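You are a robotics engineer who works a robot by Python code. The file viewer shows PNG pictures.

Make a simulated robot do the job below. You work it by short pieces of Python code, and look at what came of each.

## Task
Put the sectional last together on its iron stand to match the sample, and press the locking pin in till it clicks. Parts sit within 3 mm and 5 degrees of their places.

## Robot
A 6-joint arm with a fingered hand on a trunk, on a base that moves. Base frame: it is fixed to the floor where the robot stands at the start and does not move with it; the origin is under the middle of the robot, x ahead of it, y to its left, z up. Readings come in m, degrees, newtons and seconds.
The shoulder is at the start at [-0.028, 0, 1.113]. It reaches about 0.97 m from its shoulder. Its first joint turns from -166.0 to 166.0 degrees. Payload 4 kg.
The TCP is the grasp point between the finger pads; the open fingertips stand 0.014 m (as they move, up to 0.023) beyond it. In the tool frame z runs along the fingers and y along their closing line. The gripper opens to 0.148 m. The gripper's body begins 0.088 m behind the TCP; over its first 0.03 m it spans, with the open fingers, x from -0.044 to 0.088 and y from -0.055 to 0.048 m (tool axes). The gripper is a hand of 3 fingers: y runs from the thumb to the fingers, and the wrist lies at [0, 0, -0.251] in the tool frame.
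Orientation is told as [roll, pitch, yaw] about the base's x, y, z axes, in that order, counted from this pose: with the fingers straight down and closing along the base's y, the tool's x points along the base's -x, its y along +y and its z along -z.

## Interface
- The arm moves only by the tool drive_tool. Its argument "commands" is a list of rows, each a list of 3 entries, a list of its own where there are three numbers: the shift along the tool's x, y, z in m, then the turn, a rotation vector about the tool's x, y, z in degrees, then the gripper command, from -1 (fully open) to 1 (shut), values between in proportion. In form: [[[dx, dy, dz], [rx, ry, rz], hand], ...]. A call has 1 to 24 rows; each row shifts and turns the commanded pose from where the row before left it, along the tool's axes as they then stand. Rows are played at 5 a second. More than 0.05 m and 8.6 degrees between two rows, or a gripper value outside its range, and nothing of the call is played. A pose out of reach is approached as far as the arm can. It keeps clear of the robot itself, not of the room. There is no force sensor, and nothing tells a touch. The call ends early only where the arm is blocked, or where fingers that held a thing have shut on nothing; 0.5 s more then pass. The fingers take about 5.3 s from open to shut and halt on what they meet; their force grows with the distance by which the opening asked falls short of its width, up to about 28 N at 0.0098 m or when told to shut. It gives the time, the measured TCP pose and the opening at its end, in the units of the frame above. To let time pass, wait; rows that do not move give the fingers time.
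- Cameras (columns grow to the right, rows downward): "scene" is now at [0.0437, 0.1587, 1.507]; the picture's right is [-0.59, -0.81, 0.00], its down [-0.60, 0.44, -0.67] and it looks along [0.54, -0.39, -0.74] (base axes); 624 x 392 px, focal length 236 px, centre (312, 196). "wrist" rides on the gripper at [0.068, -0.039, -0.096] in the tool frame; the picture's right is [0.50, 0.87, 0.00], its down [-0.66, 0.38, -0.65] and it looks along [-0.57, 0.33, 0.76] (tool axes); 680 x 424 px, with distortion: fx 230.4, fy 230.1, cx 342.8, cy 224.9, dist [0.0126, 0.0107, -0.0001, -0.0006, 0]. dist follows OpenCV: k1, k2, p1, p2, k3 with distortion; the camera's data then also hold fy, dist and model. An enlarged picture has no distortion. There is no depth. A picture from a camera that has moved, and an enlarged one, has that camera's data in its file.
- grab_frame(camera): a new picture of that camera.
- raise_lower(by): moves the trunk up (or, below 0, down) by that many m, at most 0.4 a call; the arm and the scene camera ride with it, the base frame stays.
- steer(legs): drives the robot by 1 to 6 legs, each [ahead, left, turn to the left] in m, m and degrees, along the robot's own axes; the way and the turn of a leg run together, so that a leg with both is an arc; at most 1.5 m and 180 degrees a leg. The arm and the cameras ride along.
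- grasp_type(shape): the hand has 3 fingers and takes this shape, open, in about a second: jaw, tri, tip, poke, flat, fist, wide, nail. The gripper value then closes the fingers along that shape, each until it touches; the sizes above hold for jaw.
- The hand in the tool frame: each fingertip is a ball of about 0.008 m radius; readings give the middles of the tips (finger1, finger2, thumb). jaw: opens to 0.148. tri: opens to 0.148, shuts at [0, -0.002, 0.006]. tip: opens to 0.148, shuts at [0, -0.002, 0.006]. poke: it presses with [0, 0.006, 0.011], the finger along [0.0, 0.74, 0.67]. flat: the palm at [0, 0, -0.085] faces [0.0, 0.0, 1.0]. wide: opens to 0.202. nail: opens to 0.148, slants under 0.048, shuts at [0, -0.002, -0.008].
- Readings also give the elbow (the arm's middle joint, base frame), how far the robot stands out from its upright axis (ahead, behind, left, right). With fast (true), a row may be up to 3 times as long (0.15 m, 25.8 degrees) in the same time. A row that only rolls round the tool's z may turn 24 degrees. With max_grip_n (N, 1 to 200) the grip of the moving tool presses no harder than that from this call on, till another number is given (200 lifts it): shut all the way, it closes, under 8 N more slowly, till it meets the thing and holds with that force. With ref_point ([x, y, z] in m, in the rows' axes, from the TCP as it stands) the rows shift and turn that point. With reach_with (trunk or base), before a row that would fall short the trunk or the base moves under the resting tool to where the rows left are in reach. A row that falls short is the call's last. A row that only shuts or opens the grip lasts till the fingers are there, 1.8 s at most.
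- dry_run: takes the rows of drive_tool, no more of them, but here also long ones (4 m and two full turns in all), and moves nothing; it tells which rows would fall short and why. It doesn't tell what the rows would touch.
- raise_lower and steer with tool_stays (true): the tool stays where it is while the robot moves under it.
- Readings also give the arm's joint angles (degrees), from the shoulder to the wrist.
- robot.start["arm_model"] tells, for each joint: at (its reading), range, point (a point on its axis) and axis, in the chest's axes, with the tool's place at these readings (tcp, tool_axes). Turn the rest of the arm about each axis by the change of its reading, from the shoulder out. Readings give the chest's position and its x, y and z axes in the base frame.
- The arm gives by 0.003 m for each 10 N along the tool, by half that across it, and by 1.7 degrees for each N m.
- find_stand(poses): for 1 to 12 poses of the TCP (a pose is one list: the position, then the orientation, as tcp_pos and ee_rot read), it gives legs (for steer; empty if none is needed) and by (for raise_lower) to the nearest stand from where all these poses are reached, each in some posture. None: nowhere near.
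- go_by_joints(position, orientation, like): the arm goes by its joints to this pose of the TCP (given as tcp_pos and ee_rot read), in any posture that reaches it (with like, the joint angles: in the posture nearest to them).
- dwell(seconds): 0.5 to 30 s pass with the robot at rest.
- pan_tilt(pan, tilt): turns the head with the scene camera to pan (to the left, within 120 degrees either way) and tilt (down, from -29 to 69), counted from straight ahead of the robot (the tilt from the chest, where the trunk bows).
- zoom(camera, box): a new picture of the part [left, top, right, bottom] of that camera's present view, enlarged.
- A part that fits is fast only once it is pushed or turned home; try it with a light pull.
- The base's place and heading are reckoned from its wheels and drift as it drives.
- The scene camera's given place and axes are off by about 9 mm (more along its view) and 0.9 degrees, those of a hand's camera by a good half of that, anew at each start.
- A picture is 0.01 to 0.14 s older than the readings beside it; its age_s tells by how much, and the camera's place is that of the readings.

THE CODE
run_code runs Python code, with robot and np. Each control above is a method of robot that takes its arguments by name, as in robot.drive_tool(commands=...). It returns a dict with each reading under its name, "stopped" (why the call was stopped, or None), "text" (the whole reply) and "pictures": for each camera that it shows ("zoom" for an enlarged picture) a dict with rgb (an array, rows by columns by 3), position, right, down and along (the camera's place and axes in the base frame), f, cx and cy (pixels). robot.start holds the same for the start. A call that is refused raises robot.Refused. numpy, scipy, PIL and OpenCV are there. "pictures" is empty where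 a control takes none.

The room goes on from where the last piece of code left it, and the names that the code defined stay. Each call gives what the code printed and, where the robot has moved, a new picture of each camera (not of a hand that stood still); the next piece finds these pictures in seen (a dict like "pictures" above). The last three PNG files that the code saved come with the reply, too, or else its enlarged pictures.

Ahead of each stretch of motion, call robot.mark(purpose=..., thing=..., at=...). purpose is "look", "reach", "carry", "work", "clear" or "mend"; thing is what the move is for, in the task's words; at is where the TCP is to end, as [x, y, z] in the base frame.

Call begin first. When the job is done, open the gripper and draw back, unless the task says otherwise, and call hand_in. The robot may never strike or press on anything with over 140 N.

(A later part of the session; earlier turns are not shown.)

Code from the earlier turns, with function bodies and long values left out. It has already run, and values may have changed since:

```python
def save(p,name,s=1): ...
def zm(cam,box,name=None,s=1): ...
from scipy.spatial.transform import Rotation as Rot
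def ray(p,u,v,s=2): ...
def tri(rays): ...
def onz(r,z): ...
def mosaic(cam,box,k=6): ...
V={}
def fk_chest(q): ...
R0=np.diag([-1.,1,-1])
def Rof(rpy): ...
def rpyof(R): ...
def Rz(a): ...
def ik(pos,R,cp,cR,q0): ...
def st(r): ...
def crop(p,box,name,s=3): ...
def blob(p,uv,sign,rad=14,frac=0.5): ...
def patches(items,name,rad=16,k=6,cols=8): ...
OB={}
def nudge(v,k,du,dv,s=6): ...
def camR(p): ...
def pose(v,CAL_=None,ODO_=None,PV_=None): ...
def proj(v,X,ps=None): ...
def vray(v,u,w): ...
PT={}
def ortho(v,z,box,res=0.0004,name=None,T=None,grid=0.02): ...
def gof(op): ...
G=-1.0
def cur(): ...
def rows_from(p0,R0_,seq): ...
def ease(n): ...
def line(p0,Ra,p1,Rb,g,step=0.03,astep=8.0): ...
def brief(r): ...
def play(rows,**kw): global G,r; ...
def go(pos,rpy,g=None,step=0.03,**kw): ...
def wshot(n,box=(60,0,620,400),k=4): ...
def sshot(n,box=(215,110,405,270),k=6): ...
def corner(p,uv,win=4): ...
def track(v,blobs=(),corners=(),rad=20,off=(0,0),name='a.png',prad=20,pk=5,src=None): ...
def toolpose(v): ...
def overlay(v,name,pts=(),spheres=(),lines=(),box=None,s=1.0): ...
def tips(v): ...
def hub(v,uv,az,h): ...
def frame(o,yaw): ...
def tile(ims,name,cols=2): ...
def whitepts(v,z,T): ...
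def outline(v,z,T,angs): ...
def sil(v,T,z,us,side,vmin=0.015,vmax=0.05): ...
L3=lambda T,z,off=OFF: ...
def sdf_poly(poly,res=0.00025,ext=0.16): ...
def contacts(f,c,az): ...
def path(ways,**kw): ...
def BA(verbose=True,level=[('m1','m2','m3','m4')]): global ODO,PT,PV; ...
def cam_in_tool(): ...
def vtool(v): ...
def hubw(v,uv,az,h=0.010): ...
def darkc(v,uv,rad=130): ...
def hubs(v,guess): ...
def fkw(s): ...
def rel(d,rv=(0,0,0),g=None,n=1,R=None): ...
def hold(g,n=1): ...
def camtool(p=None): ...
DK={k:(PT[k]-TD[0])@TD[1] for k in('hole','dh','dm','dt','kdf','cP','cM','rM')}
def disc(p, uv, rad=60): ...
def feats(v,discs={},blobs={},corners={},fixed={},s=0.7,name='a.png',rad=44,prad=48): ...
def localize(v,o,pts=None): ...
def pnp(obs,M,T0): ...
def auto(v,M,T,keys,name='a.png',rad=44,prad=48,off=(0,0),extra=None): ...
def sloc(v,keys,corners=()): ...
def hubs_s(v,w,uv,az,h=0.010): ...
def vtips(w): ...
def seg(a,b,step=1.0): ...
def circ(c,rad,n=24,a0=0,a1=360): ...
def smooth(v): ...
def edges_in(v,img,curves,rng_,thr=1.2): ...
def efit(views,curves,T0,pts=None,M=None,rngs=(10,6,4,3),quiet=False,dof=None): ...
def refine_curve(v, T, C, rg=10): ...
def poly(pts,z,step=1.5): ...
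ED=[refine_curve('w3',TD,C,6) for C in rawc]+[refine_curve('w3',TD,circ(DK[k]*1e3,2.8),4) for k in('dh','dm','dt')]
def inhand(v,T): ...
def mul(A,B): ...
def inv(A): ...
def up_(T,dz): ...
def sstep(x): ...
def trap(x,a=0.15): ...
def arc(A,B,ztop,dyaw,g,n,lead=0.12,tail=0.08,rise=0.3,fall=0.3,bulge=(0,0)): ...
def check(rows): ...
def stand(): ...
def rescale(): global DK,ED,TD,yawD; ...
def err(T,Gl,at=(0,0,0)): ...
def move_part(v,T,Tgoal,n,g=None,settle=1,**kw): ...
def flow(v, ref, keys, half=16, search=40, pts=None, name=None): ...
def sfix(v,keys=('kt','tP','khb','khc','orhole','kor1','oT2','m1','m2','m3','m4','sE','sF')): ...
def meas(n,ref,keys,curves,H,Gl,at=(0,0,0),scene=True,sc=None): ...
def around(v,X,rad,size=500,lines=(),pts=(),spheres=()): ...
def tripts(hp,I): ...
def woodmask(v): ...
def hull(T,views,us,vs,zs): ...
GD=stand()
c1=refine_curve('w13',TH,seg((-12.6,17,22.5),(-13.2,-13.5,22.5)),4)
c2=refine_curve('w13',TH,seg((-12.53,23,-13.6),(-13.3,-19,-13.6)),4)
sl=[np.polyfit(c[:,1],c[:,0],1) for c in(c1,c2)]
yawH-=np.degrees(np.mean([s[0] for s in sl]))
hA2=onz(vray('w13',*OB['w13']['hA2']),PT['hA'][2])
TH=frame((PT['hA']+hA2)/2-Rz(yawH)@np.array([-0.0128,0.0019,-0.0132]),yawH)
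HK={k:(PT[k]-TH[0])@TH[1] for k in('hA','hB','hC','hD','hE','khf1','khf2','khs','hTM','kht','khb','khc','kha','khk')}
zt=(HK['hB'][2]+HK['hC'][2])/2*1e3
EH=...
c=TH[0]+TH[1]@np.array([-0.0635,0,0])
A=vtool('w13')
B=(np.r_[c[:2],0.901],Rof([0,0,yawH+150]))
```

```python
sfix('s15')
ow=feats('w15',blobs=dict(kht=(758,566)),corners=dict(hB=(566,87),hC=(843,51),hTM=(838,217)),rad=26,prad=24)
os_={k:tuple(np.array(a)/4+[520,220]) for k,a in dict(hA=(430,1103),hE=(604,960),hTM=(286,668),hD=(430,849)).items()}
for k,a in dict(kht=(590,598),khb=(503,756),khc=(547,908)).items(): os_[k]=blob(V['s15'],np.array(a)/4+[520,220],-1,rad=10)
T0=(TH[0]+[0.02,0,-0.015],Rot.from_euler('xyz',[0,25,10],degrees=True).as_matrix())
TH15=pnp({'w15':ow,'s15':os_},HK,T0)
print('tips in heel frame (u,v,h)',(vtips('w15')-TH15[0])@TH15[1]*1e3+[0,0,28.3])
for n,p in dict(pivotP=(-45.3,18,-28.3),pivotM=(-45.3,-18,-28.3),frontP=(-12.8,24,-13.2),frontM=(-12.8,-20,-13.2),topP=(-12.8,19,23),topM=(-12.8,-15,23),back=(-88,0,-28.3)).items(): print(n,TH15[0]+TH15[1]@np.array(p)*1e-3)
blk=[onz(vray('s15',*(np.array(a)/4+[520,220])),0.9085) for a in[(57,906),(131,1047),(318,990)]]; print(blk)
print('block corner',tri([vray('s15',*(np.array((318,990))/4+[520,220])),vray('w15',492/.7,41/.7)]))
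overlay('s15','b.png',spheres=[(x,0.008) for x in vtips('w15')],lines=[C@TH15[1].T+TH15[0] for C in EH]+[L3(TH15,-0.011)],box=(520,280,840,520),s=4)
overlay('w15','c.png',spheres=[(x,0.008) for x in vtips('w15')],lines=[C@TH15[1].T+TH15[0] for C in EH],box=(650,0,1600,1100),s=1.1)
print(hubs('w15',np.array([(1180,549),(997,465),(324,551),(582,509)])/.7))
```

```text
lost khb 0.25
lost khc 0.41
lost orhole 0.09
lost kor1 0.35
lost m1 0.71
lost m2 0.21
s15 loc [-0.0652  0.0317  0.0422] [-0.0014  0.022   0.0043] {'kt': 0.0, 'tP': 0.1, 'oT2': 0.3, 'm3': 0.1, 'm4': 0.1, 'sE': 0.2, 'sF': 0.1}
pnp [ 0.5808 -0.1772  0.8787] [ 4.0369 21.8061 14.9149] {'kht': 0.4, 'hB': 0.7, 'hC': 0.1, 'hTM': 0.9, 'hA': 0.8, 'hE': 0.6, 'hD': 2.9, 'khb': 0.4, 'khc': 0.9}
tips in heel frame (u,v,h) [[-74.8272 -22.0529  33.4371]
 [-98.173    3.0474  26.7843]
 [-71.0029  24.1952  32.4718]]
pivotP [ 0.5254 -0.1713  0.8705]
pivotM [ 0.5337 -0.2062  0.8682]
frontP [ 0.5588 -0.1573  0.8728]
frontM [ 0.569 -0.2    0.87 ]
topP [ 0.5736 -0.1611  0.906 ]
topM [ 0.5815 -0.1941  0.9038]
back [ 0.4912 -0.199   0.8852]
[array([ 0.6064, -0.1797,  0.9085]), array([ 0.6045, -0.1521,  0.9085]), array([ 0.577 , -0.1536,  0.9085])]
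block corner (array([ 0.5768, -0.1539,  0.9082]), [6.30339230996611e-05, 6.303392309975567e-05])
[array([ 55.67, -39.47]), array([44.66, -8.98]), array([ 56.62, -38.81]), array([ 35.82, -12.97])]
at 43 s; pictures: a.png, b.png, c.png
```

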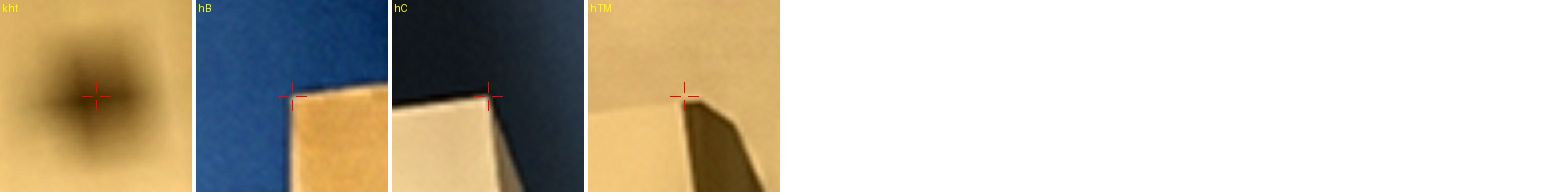

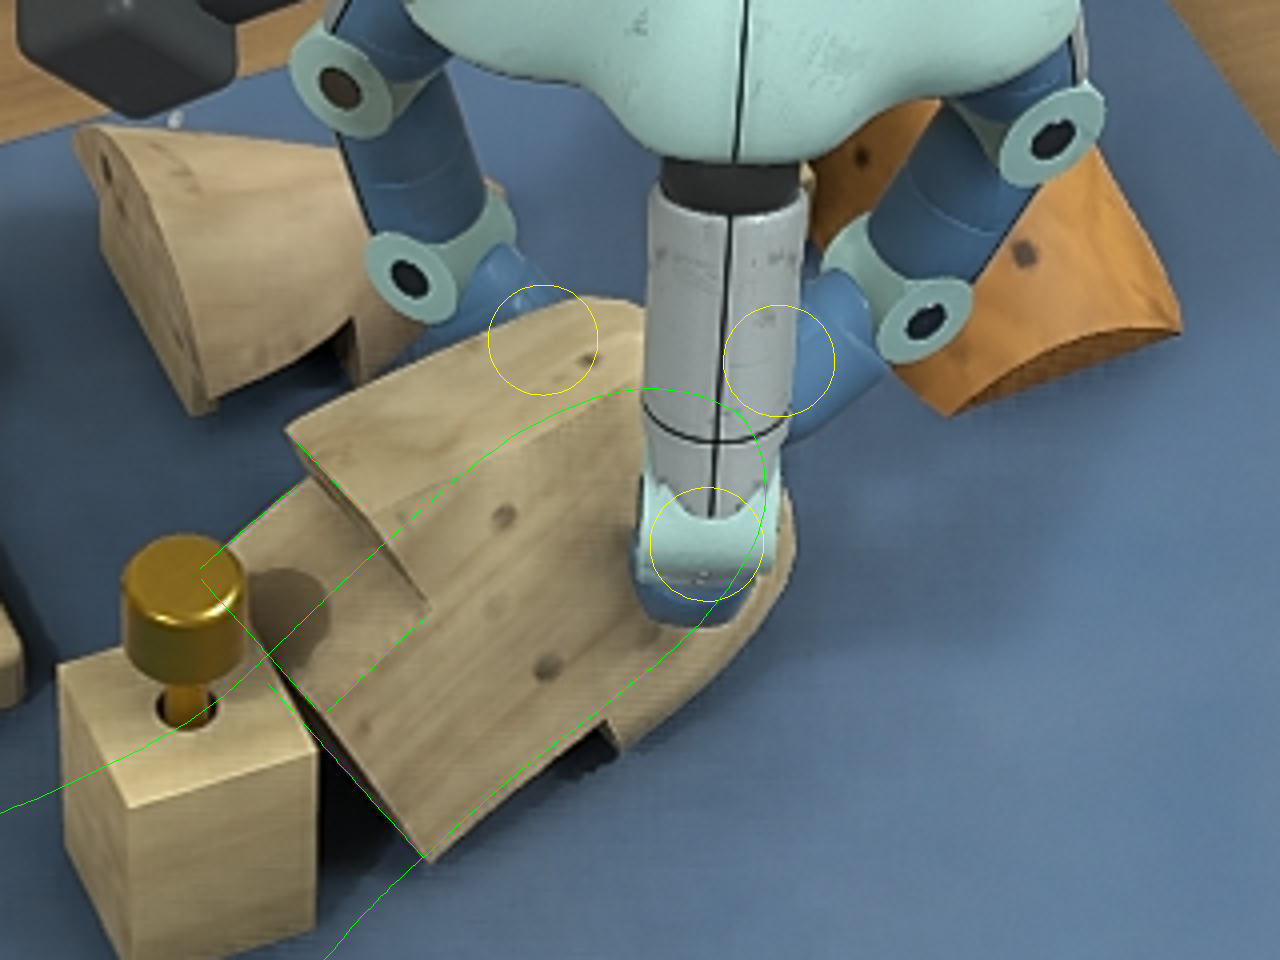

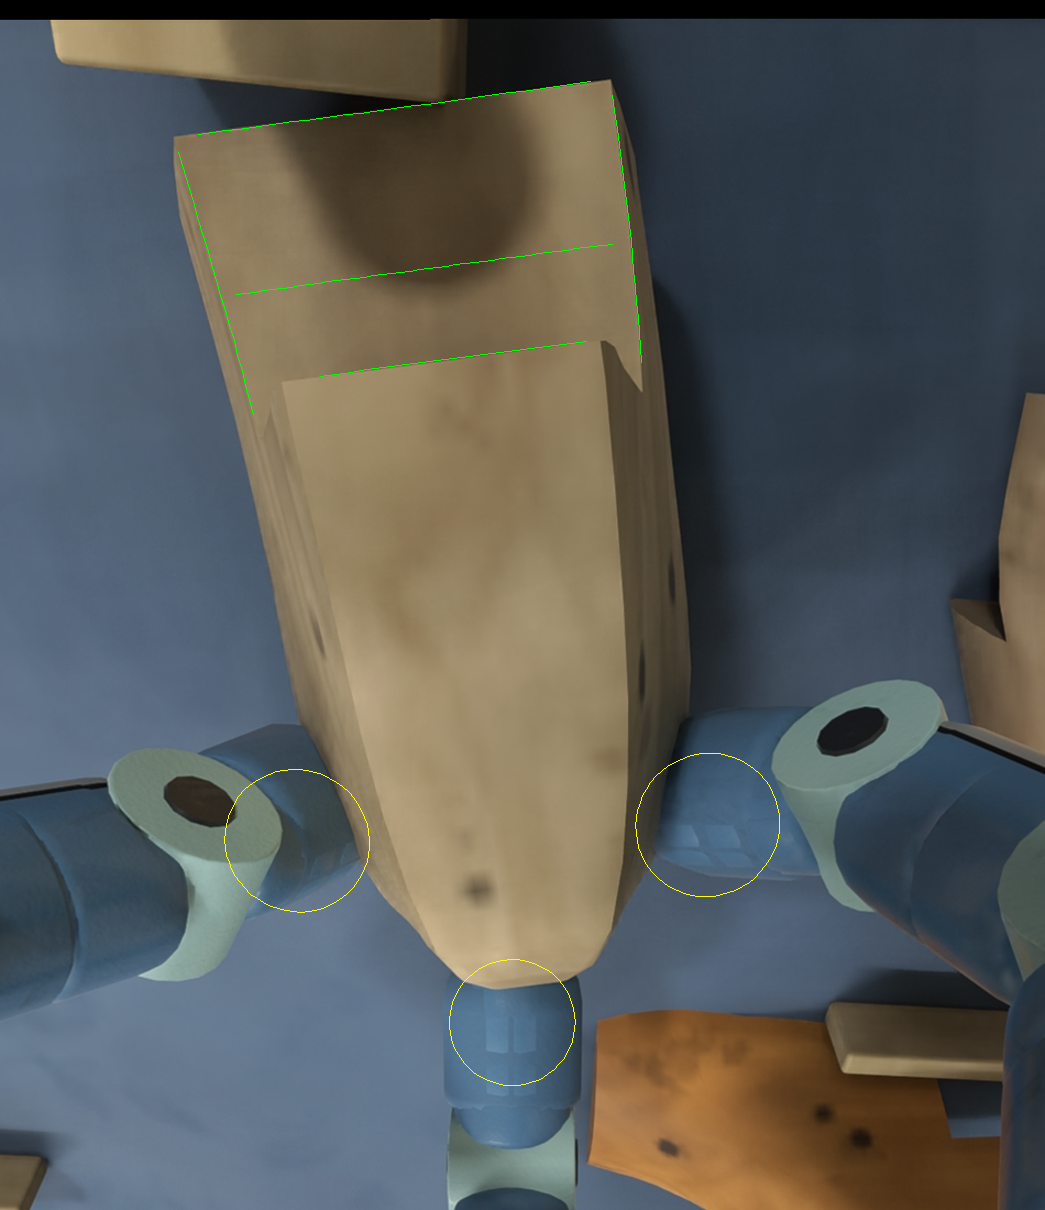

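```python
robot.mark(purpose='mend',thing='heel piece of the last',at=[0.505,-0.194,0.914])
play(hold(gof(0.035),1)+hold(gof(0.035),2))
wshot('w16'); localize('w16',flow('w16','w15',['kor1','kor3','kor4','orhole','tM'],search=25))
overlay('w16','c.png',spheres=[(x,0.008) for x in vtips('w16')],lines=[C@TH15[1].T+TH15[0] for C in EH],box=(250,0,1950,1300),s=0.8)
```

```text
t 44.3 tcp [0.5049, -0.1933, 0.9148] [0.3, -0.1, 158.1] open 0.039 stopped None 
 tips [[0.0241, 0.0138, 0.0044], [-0.011, 0.0083, 0.0004], [0.0003, -0.024, 0.0046]] radii [27.8 13.8 24. ] 
 q [8.9, 36.7, 0.0, 83.9, 1.3, 51.1, 14.6] chest [0.5701, 0.4175, 1.1176] {"joints allow a turn about the tool's z of": [150.0, -180.0]}
w16 loc [-2.0895  1.004   0.7508] [0.0646 0.0516 0.0233] {'kor1': 0.4, 'kor3': 0.2, 'kor4': 0.2, 'orhole': 0.1, 'tM': 0.4}
  tool [ 0.5043 -0.194   0.9151] [  0.2687   0.0237 158.0702]
at 44 s; pictures: scene, wrist, c.png
```

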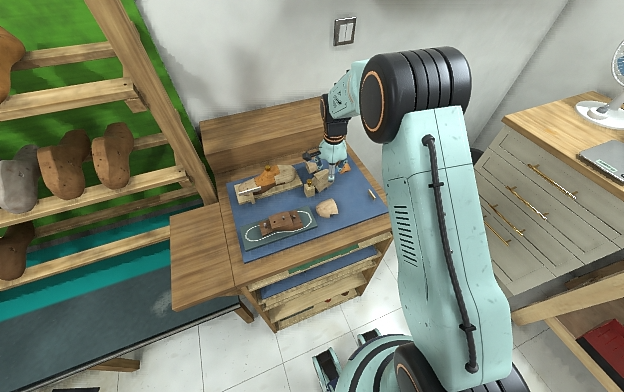

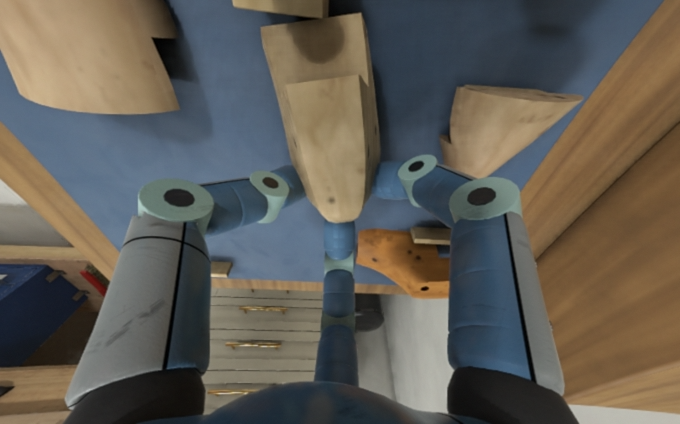

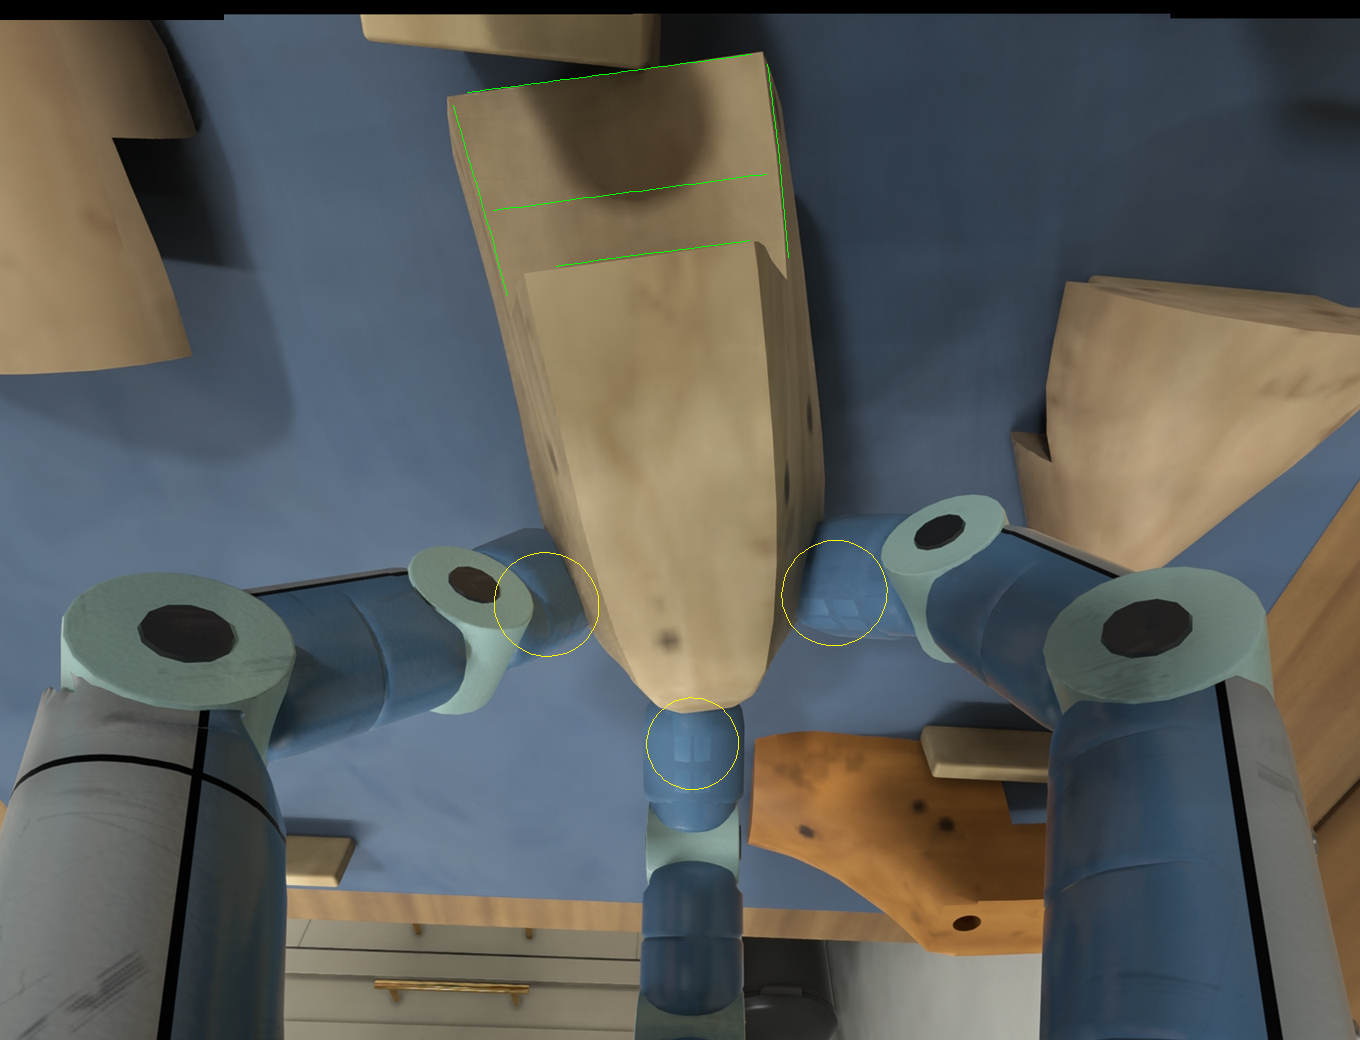

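```python
play(hold(gof(0.072),1)+hold(gof(0.072),1))
wshot('w17'); localize('w17',flow('w17','w15',['kor1','kor3','kor4','orhole','tM'],search=25)); sshot('s17'); sfix('s17',('kt','tP','oT2','m3','m4','sE','sF'))
overlay('w17','b.png',lines=[C@TH15[1].T+TH15[0] for C in EH],s=0.7); crop(V['s17'],(520,220,880,520),'c.png',4)
```

```text
t 45.7 tcp [0.507, -0.1942, 0.9146] [0.3, -0.1, 158.1] open 0.0717 stopped None 
 tips [[0.0376, 0.0222, 0.0061], [-0.0383, 0.0202, 0.006], [-0.0002, -0.0439, 0.0055]] radii [43.7 43.3 43.9] 
 q [8.8, 36.8, 0.0, 83.9, 1.3, 51.0, 14.7] chest [0.5705, 0.4173, 1.1176] {"joints allow a turn about the tool's z of": [150.0, -180.0]}
w17 loc [-1.0677  0.9561  0.2881] [ 0.0179  0.0393 -0.0482] {'kor1': 0.2, 'kor3': 0.1, 'kor4': 0.2, 'orhole': 0.1, 'tM': 0.0}
  tool [ 0.5055 -0.1943  0.9138] [  0.1157  -0.1332 158.0566]
lost oT2 0.16
s17 loc [-0.0716 -0.014  -0.0483] [0.0042 0.0148 0.0096] {'kt': 0.1, 'tP': 0.1, 'm3': 0.3, 'm4': 0.1, 'sE': 0.1, 'sF': 0.1}
at 46 s; pictures: scene, wrist, b.png, c.png
```

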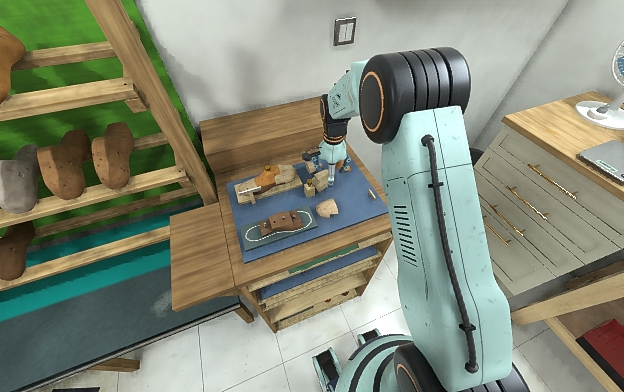

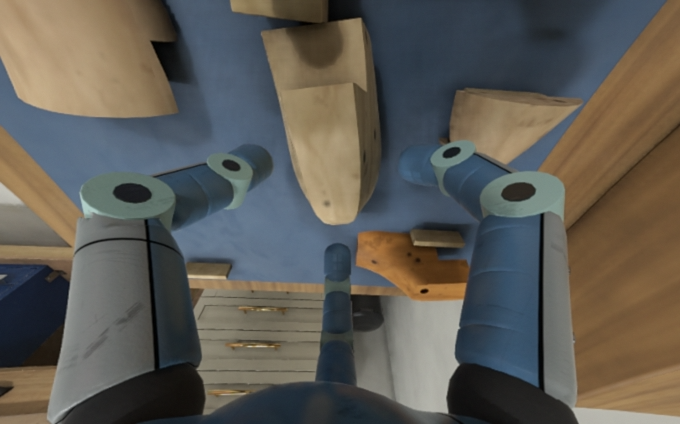

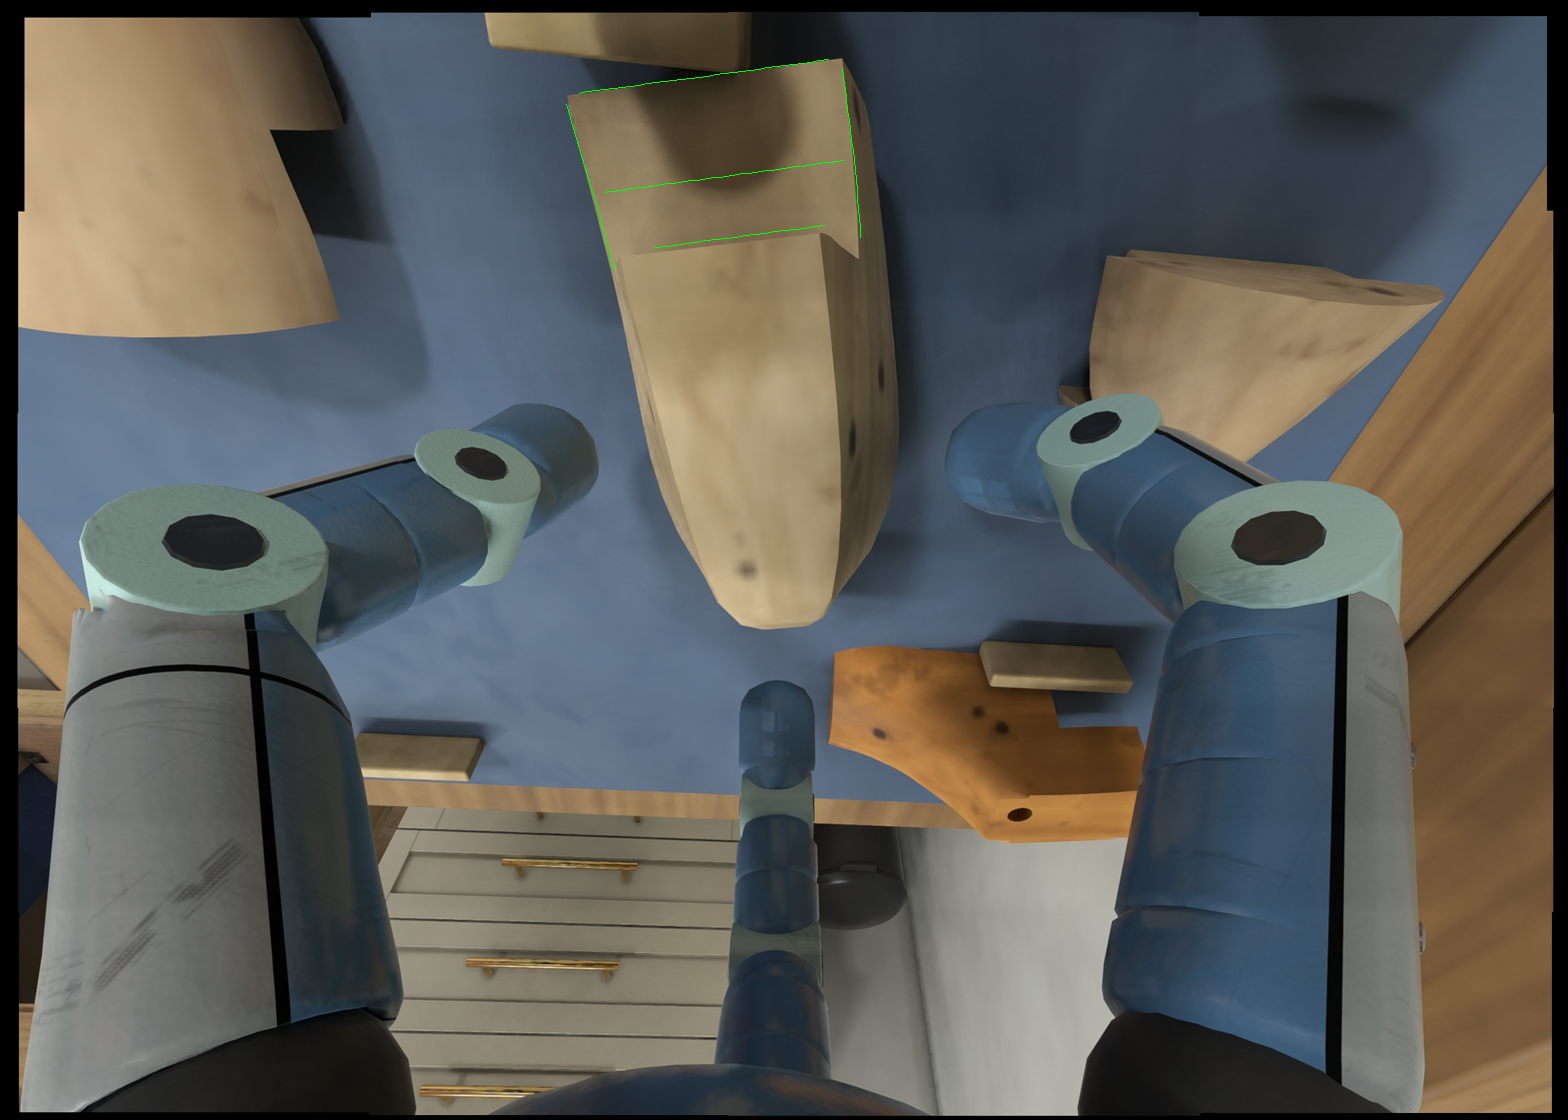

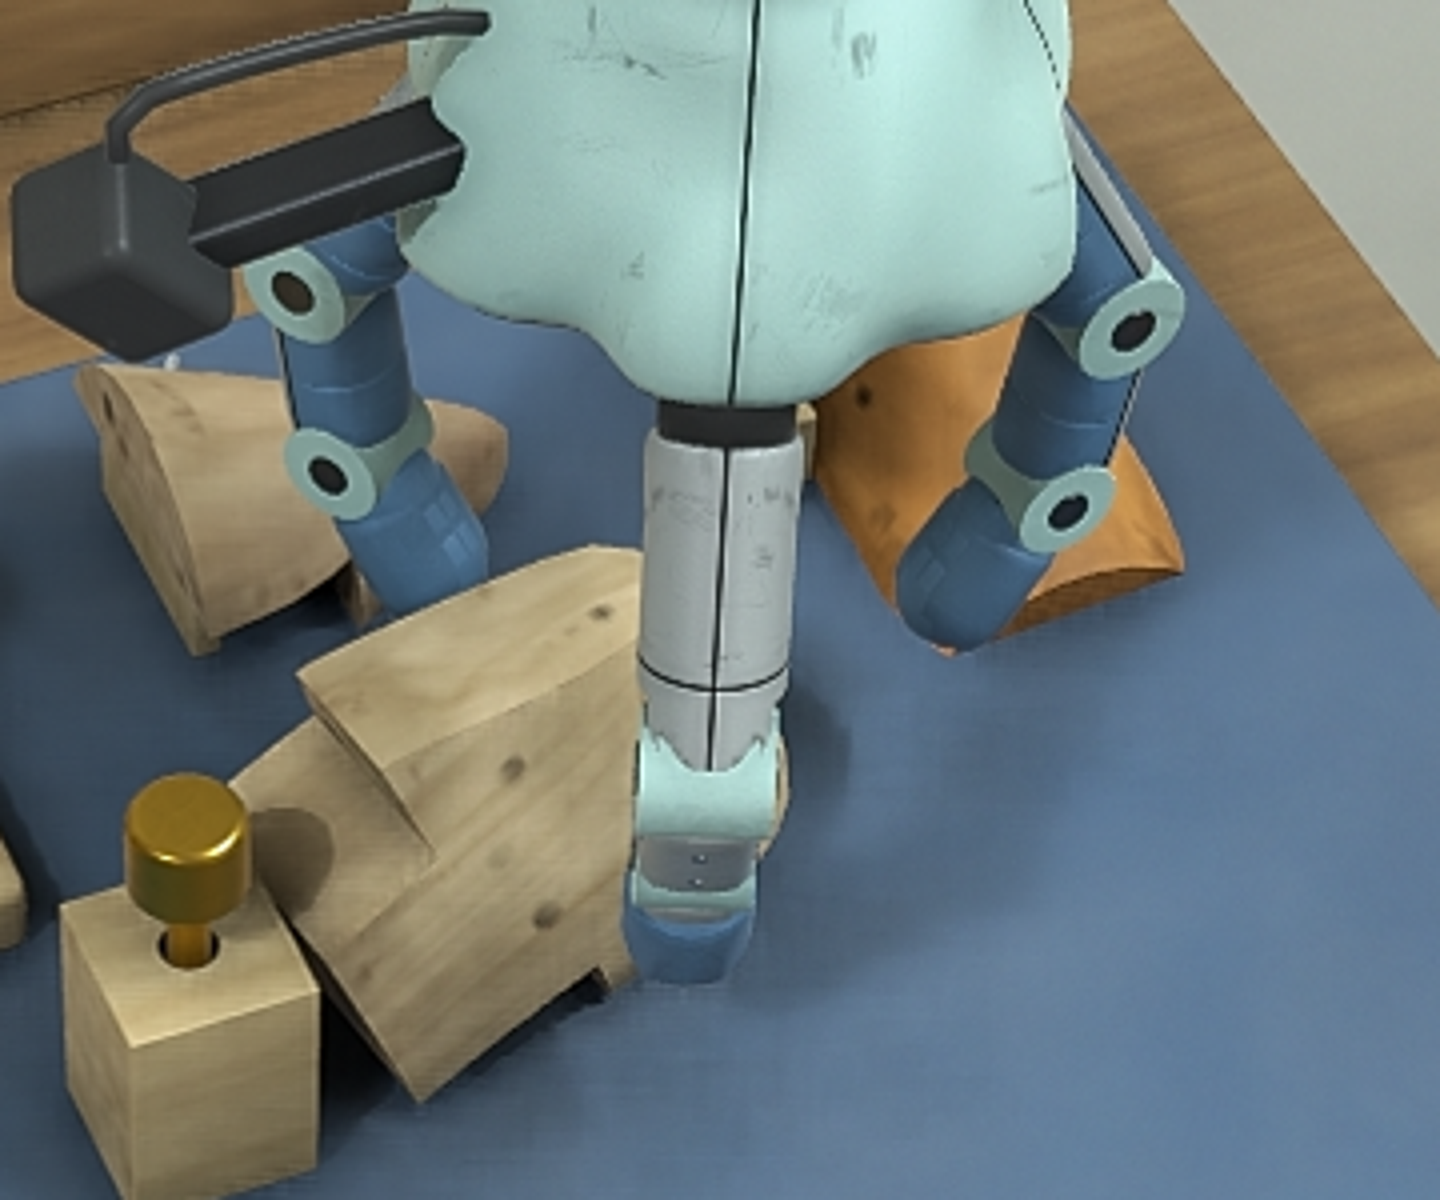

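```python
ow=feats('w17',blobs=dict(kht=(746,569)),corners=dict(hB=(567,96),hC=(842,59),hTM=(820,233)),rad=26,prad=24)
os_={k:tuple(np.array(a)/4+[520,220]) for k,a in dict(hA=(421,1105),hE=(597,967),hTM=(297,672)).items()}
for k,a in dict(kht=(600,611),khb=(513,768),khc=(546,915)).items(): os_[k]=blob(V['s17'],np.array(a)/4+[520,220],-1,rad=10)
TH17=pnp({'w17':ow,'s17':os_},HK,TH15)
e=Rot.from_matrix(TH17[1]).as_euler('xyz',degrees=True)
def grasp_pose(P,third_az,tilt,rs,third='f2',ztip=0.010):
    # P: middle of the pinch line; tilt>0 raises the third finger
    az0={'f2':30,'f1':150,'th':-90}[third]; ax=Rz(third_az-90)@np.array([1.,0,0])
    R=Rot.from_rotvec(ax*np.radians(tilt)).as_matrix()@Rof([0,0,third_az-az0]); d=R0.T@Rz(az0)@np.array([1.,0,0])
    return (np.array(P)-R@(-d*rs/2+np.array([0,0,ztip])),R)
B=grasp_pose(TH17[0]+TH17[1]@np.array([-0.061,0,0.024-0.0283]),e[2]+180,15,0.036); print(B[0],rpyof(B[1]),'camera',B[0]+B[1]@cam_in_tool()[0])
A=vtool('w17'); play(rows_from(*A,line(*A,*B,G,step=0.005,astep=4))+hold(G))
wshot('w18'); localize('w18',flow('w18','w17',['kor1','kor3','kor4','orhole','tM'],search=25)); sshot('s18'); sfix('s18',('kt','tP','m3','m4','sE','sF'))
overlay('w18','b.png',lines=[C@TH17[1].T+TH17[0] for C in EH],s=0.7); crop(V['s18'],(480,220,880,520),'c.png',3.5)
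```

```text
pnp [ 0.5817 -0.1788  0.8784] [-0.0909 20.6068 13.5849] {'kht': 0.6, 'hB': 0.4, 'hC': 0.2, 'hTM': 0.5, 'hA': 0.9, 'hE': 0.5, 'khb': 0.5, 'khc': 0.4}
[ 0.5104 -0.196   0.9102] [  7.6307 -12.9525 162.7175] camera [ 0.6048 -0.1775  0.9821]
t 47.2 tcp [0.5113, -0.197, 0.9108] [7.8, -12.8, 162.5] open 0.0718 stopped None 
 tips [[0.0376, 0.0222, 0.0061], [-0.0383, 0.0202, 0.006], [-0.0002, -0.0439, 0.0055]] radii [43.7 43.3 43.9] 
 q [2.3, 35.6, 0.0, 88.4, -19.9, 45.8, 30.4] chest [0.5705, 0.4173, 1.1176] {"joints allow a turn about the tool's z of": [140.0, -200.0]}
lost tM 0.8
w18 loc [-0.9222  0.4774  0.6802] [ 0.0094  0.0557 -0.0373] {'kor1': 0.6, 'kor3': 0.2, 'kor4': 0.3, 'orhole': 0.7}
  tool [ 0.5103 -0.1969  0.9102] [  7.6808 -12.7322 162.5176]
s18 loc [-0.0698  0.0095 -0.0061] [0.0021 0.014  0.0116] {'kt': 0.1, 'tP': 0.1, 'm3': 0.2, 'm4': 0.1, 'sE': 0.1, 'sF': 0.1}
at 47 s; pictures: scene, wrist, a.png, b.png, c.png
```

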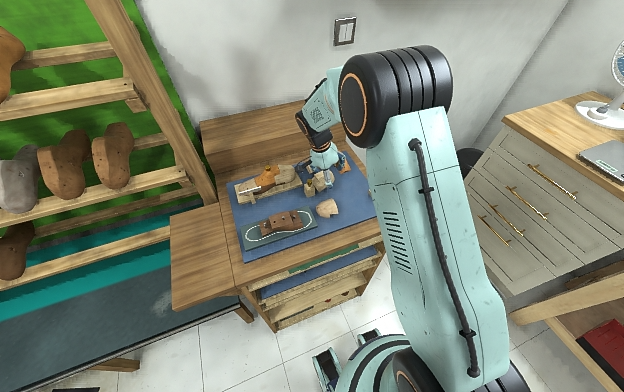

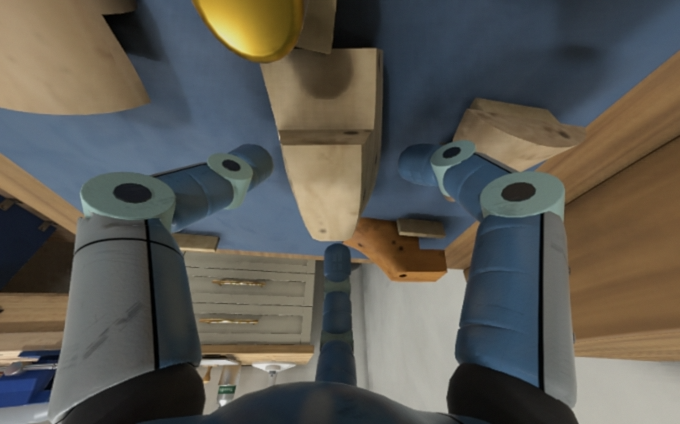

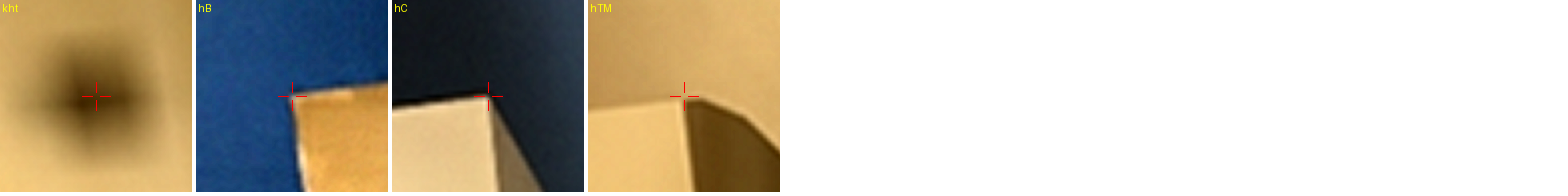

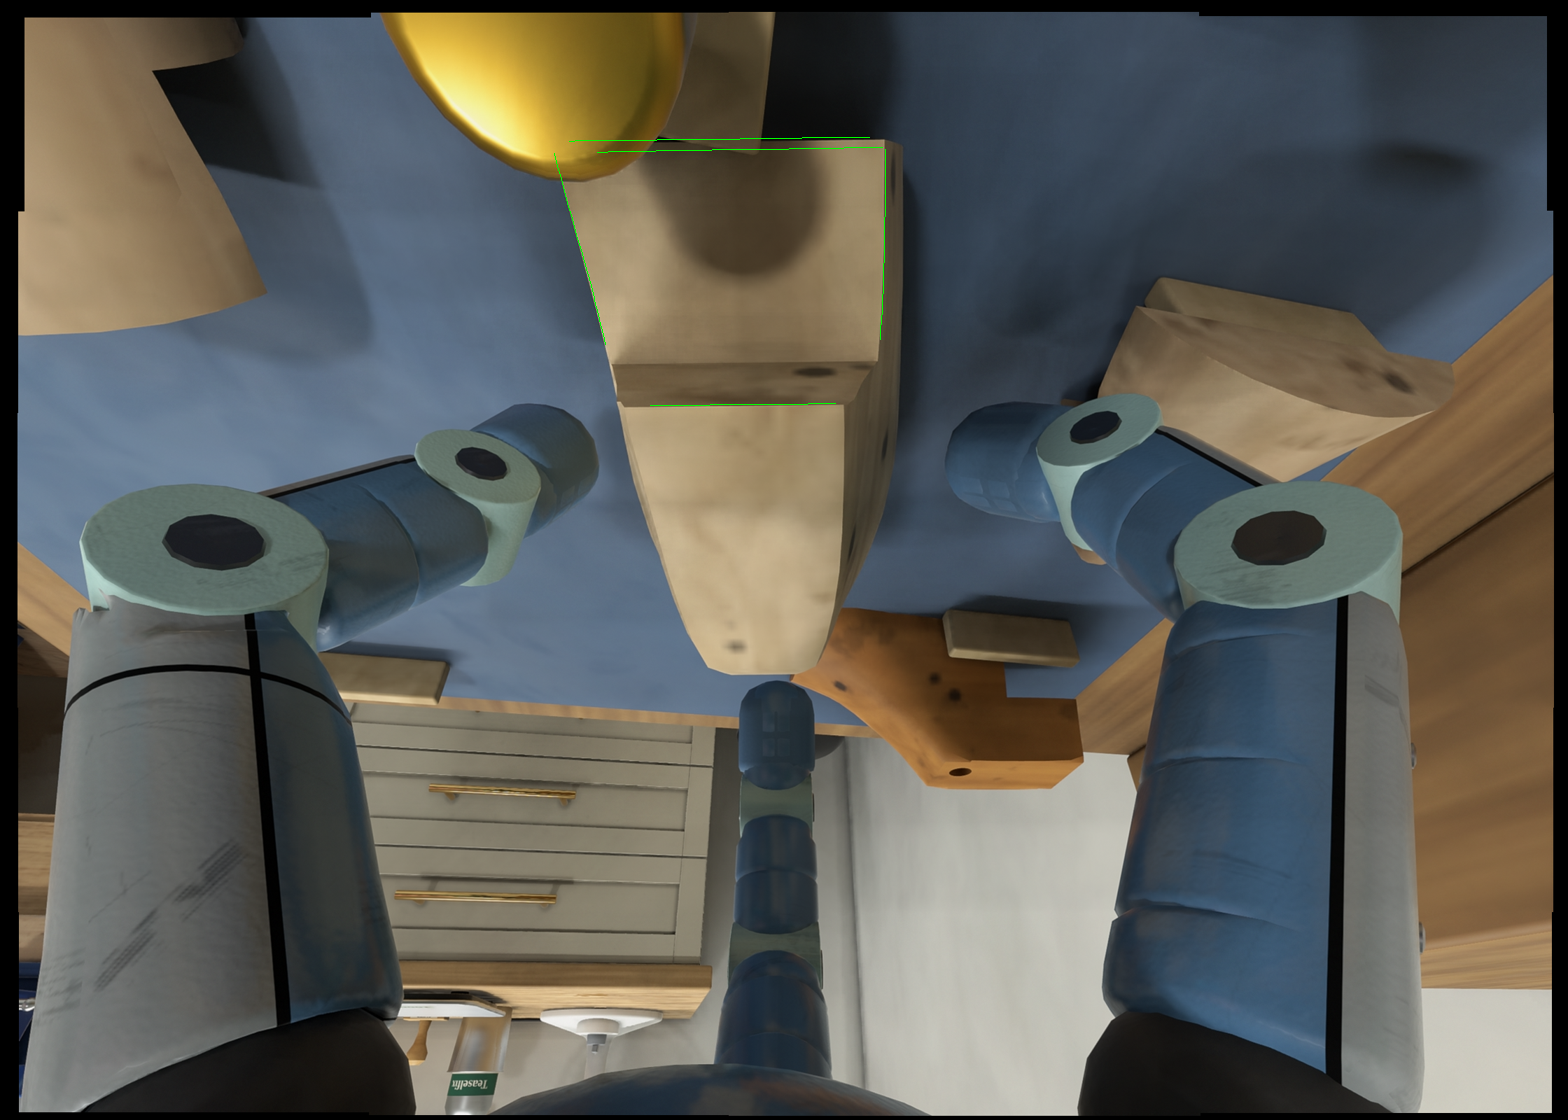

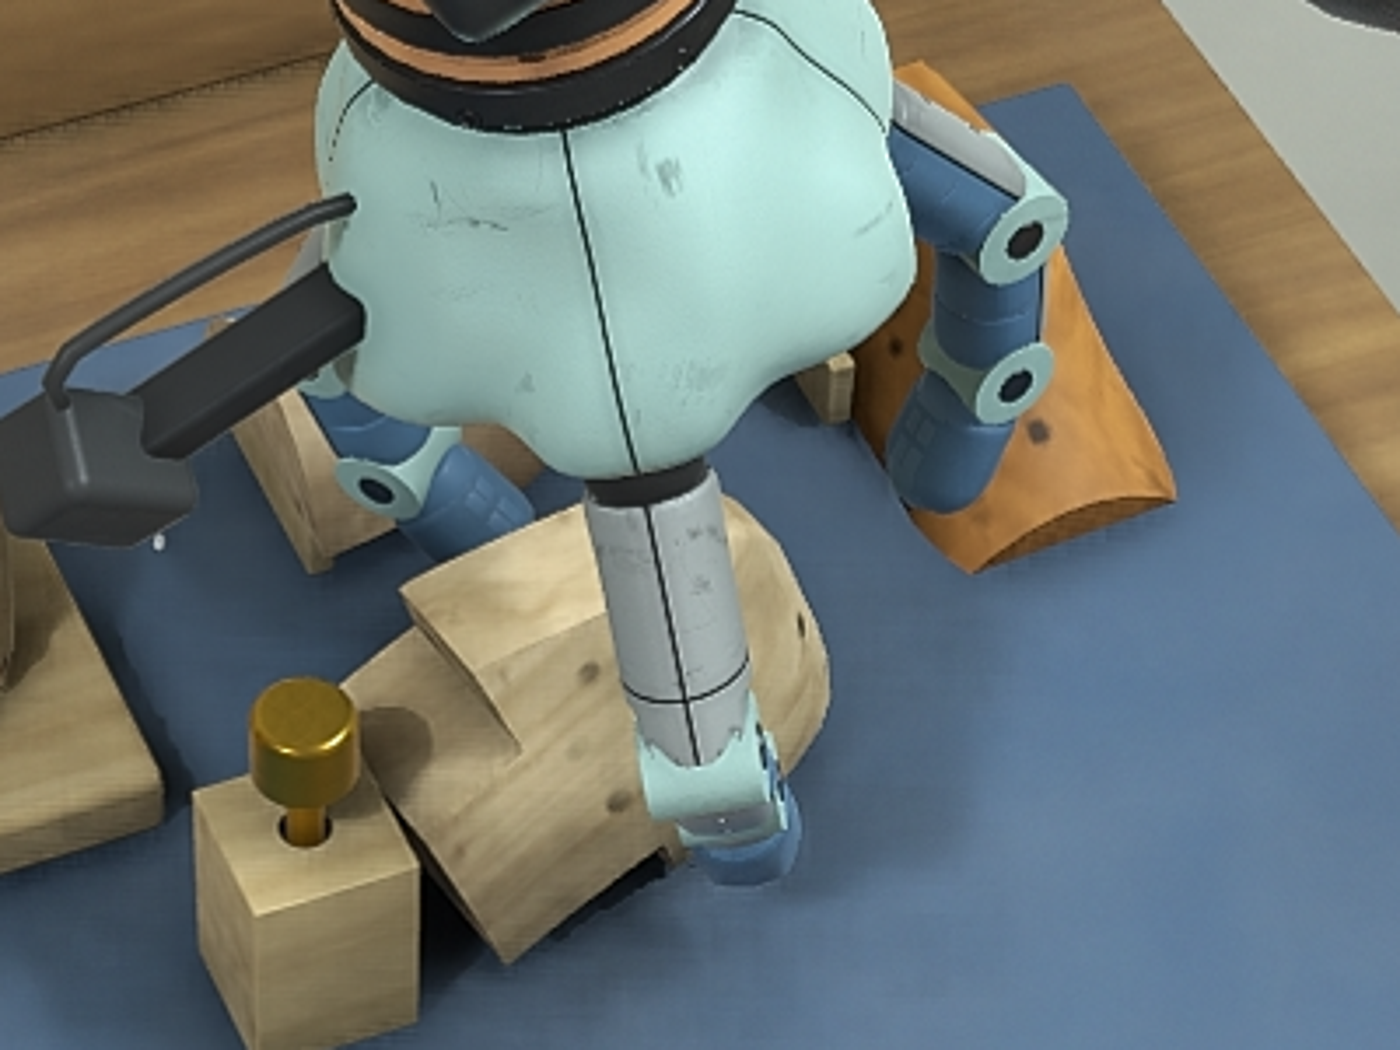

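```python
play(hold(gof(0.046),1)+hold(gof(0.046),2),max_grip_n=12)
def heel_now(n,ref,T,show=True,keys=('kor1','kor3','kor4','orhole','tM')):
    w='w%d'%n; wshot(w); localize(w,flow(w,ref,keys,search=25))
    if show: overlay(w,'b.png',lines=[C@T[1].T+T[0] for C in EH],s=0.7)
heel_now(19,'w18',TH17); sshot('s19'); crop(V['s19'],(480,220,880,520),'c.png',3.5)
```

```text
t 48.7 tcp [0.5114, -0.1968, 0.9113] [7.7, -12.8, 162.5] open 0.0436 stopped None 
 tips [[0.0248, 0.0163, 0.0048], [-0.022, 0.0119, 0.0051], [-0.0003, -0.0298, 0.0061]] radii [29.7 25.  29.8] 
 q [2.3, 35.6, 0.0, 88.4, -19.8, 45.9, 30.4] chest [0.5704, 0.4174, 1.1176] {"joints allow a turn about the tool's z of": [140.0, -200.0]}
w19 loc [-0.5565  1.2842  0.055 ] [ 0.0149  0.0249 -0.0742] {'kor1': 0.2, 'kor3': 0.2, 'kor4': 0.2, 'orhole': 0.2, 'tM': 0.1}
  tool [ 0.5103 -0.1969  0.9108] [  7.613  -12.6107 162.4712]
at 49 s; pictures: scene, wrist, b.png, c.png
```

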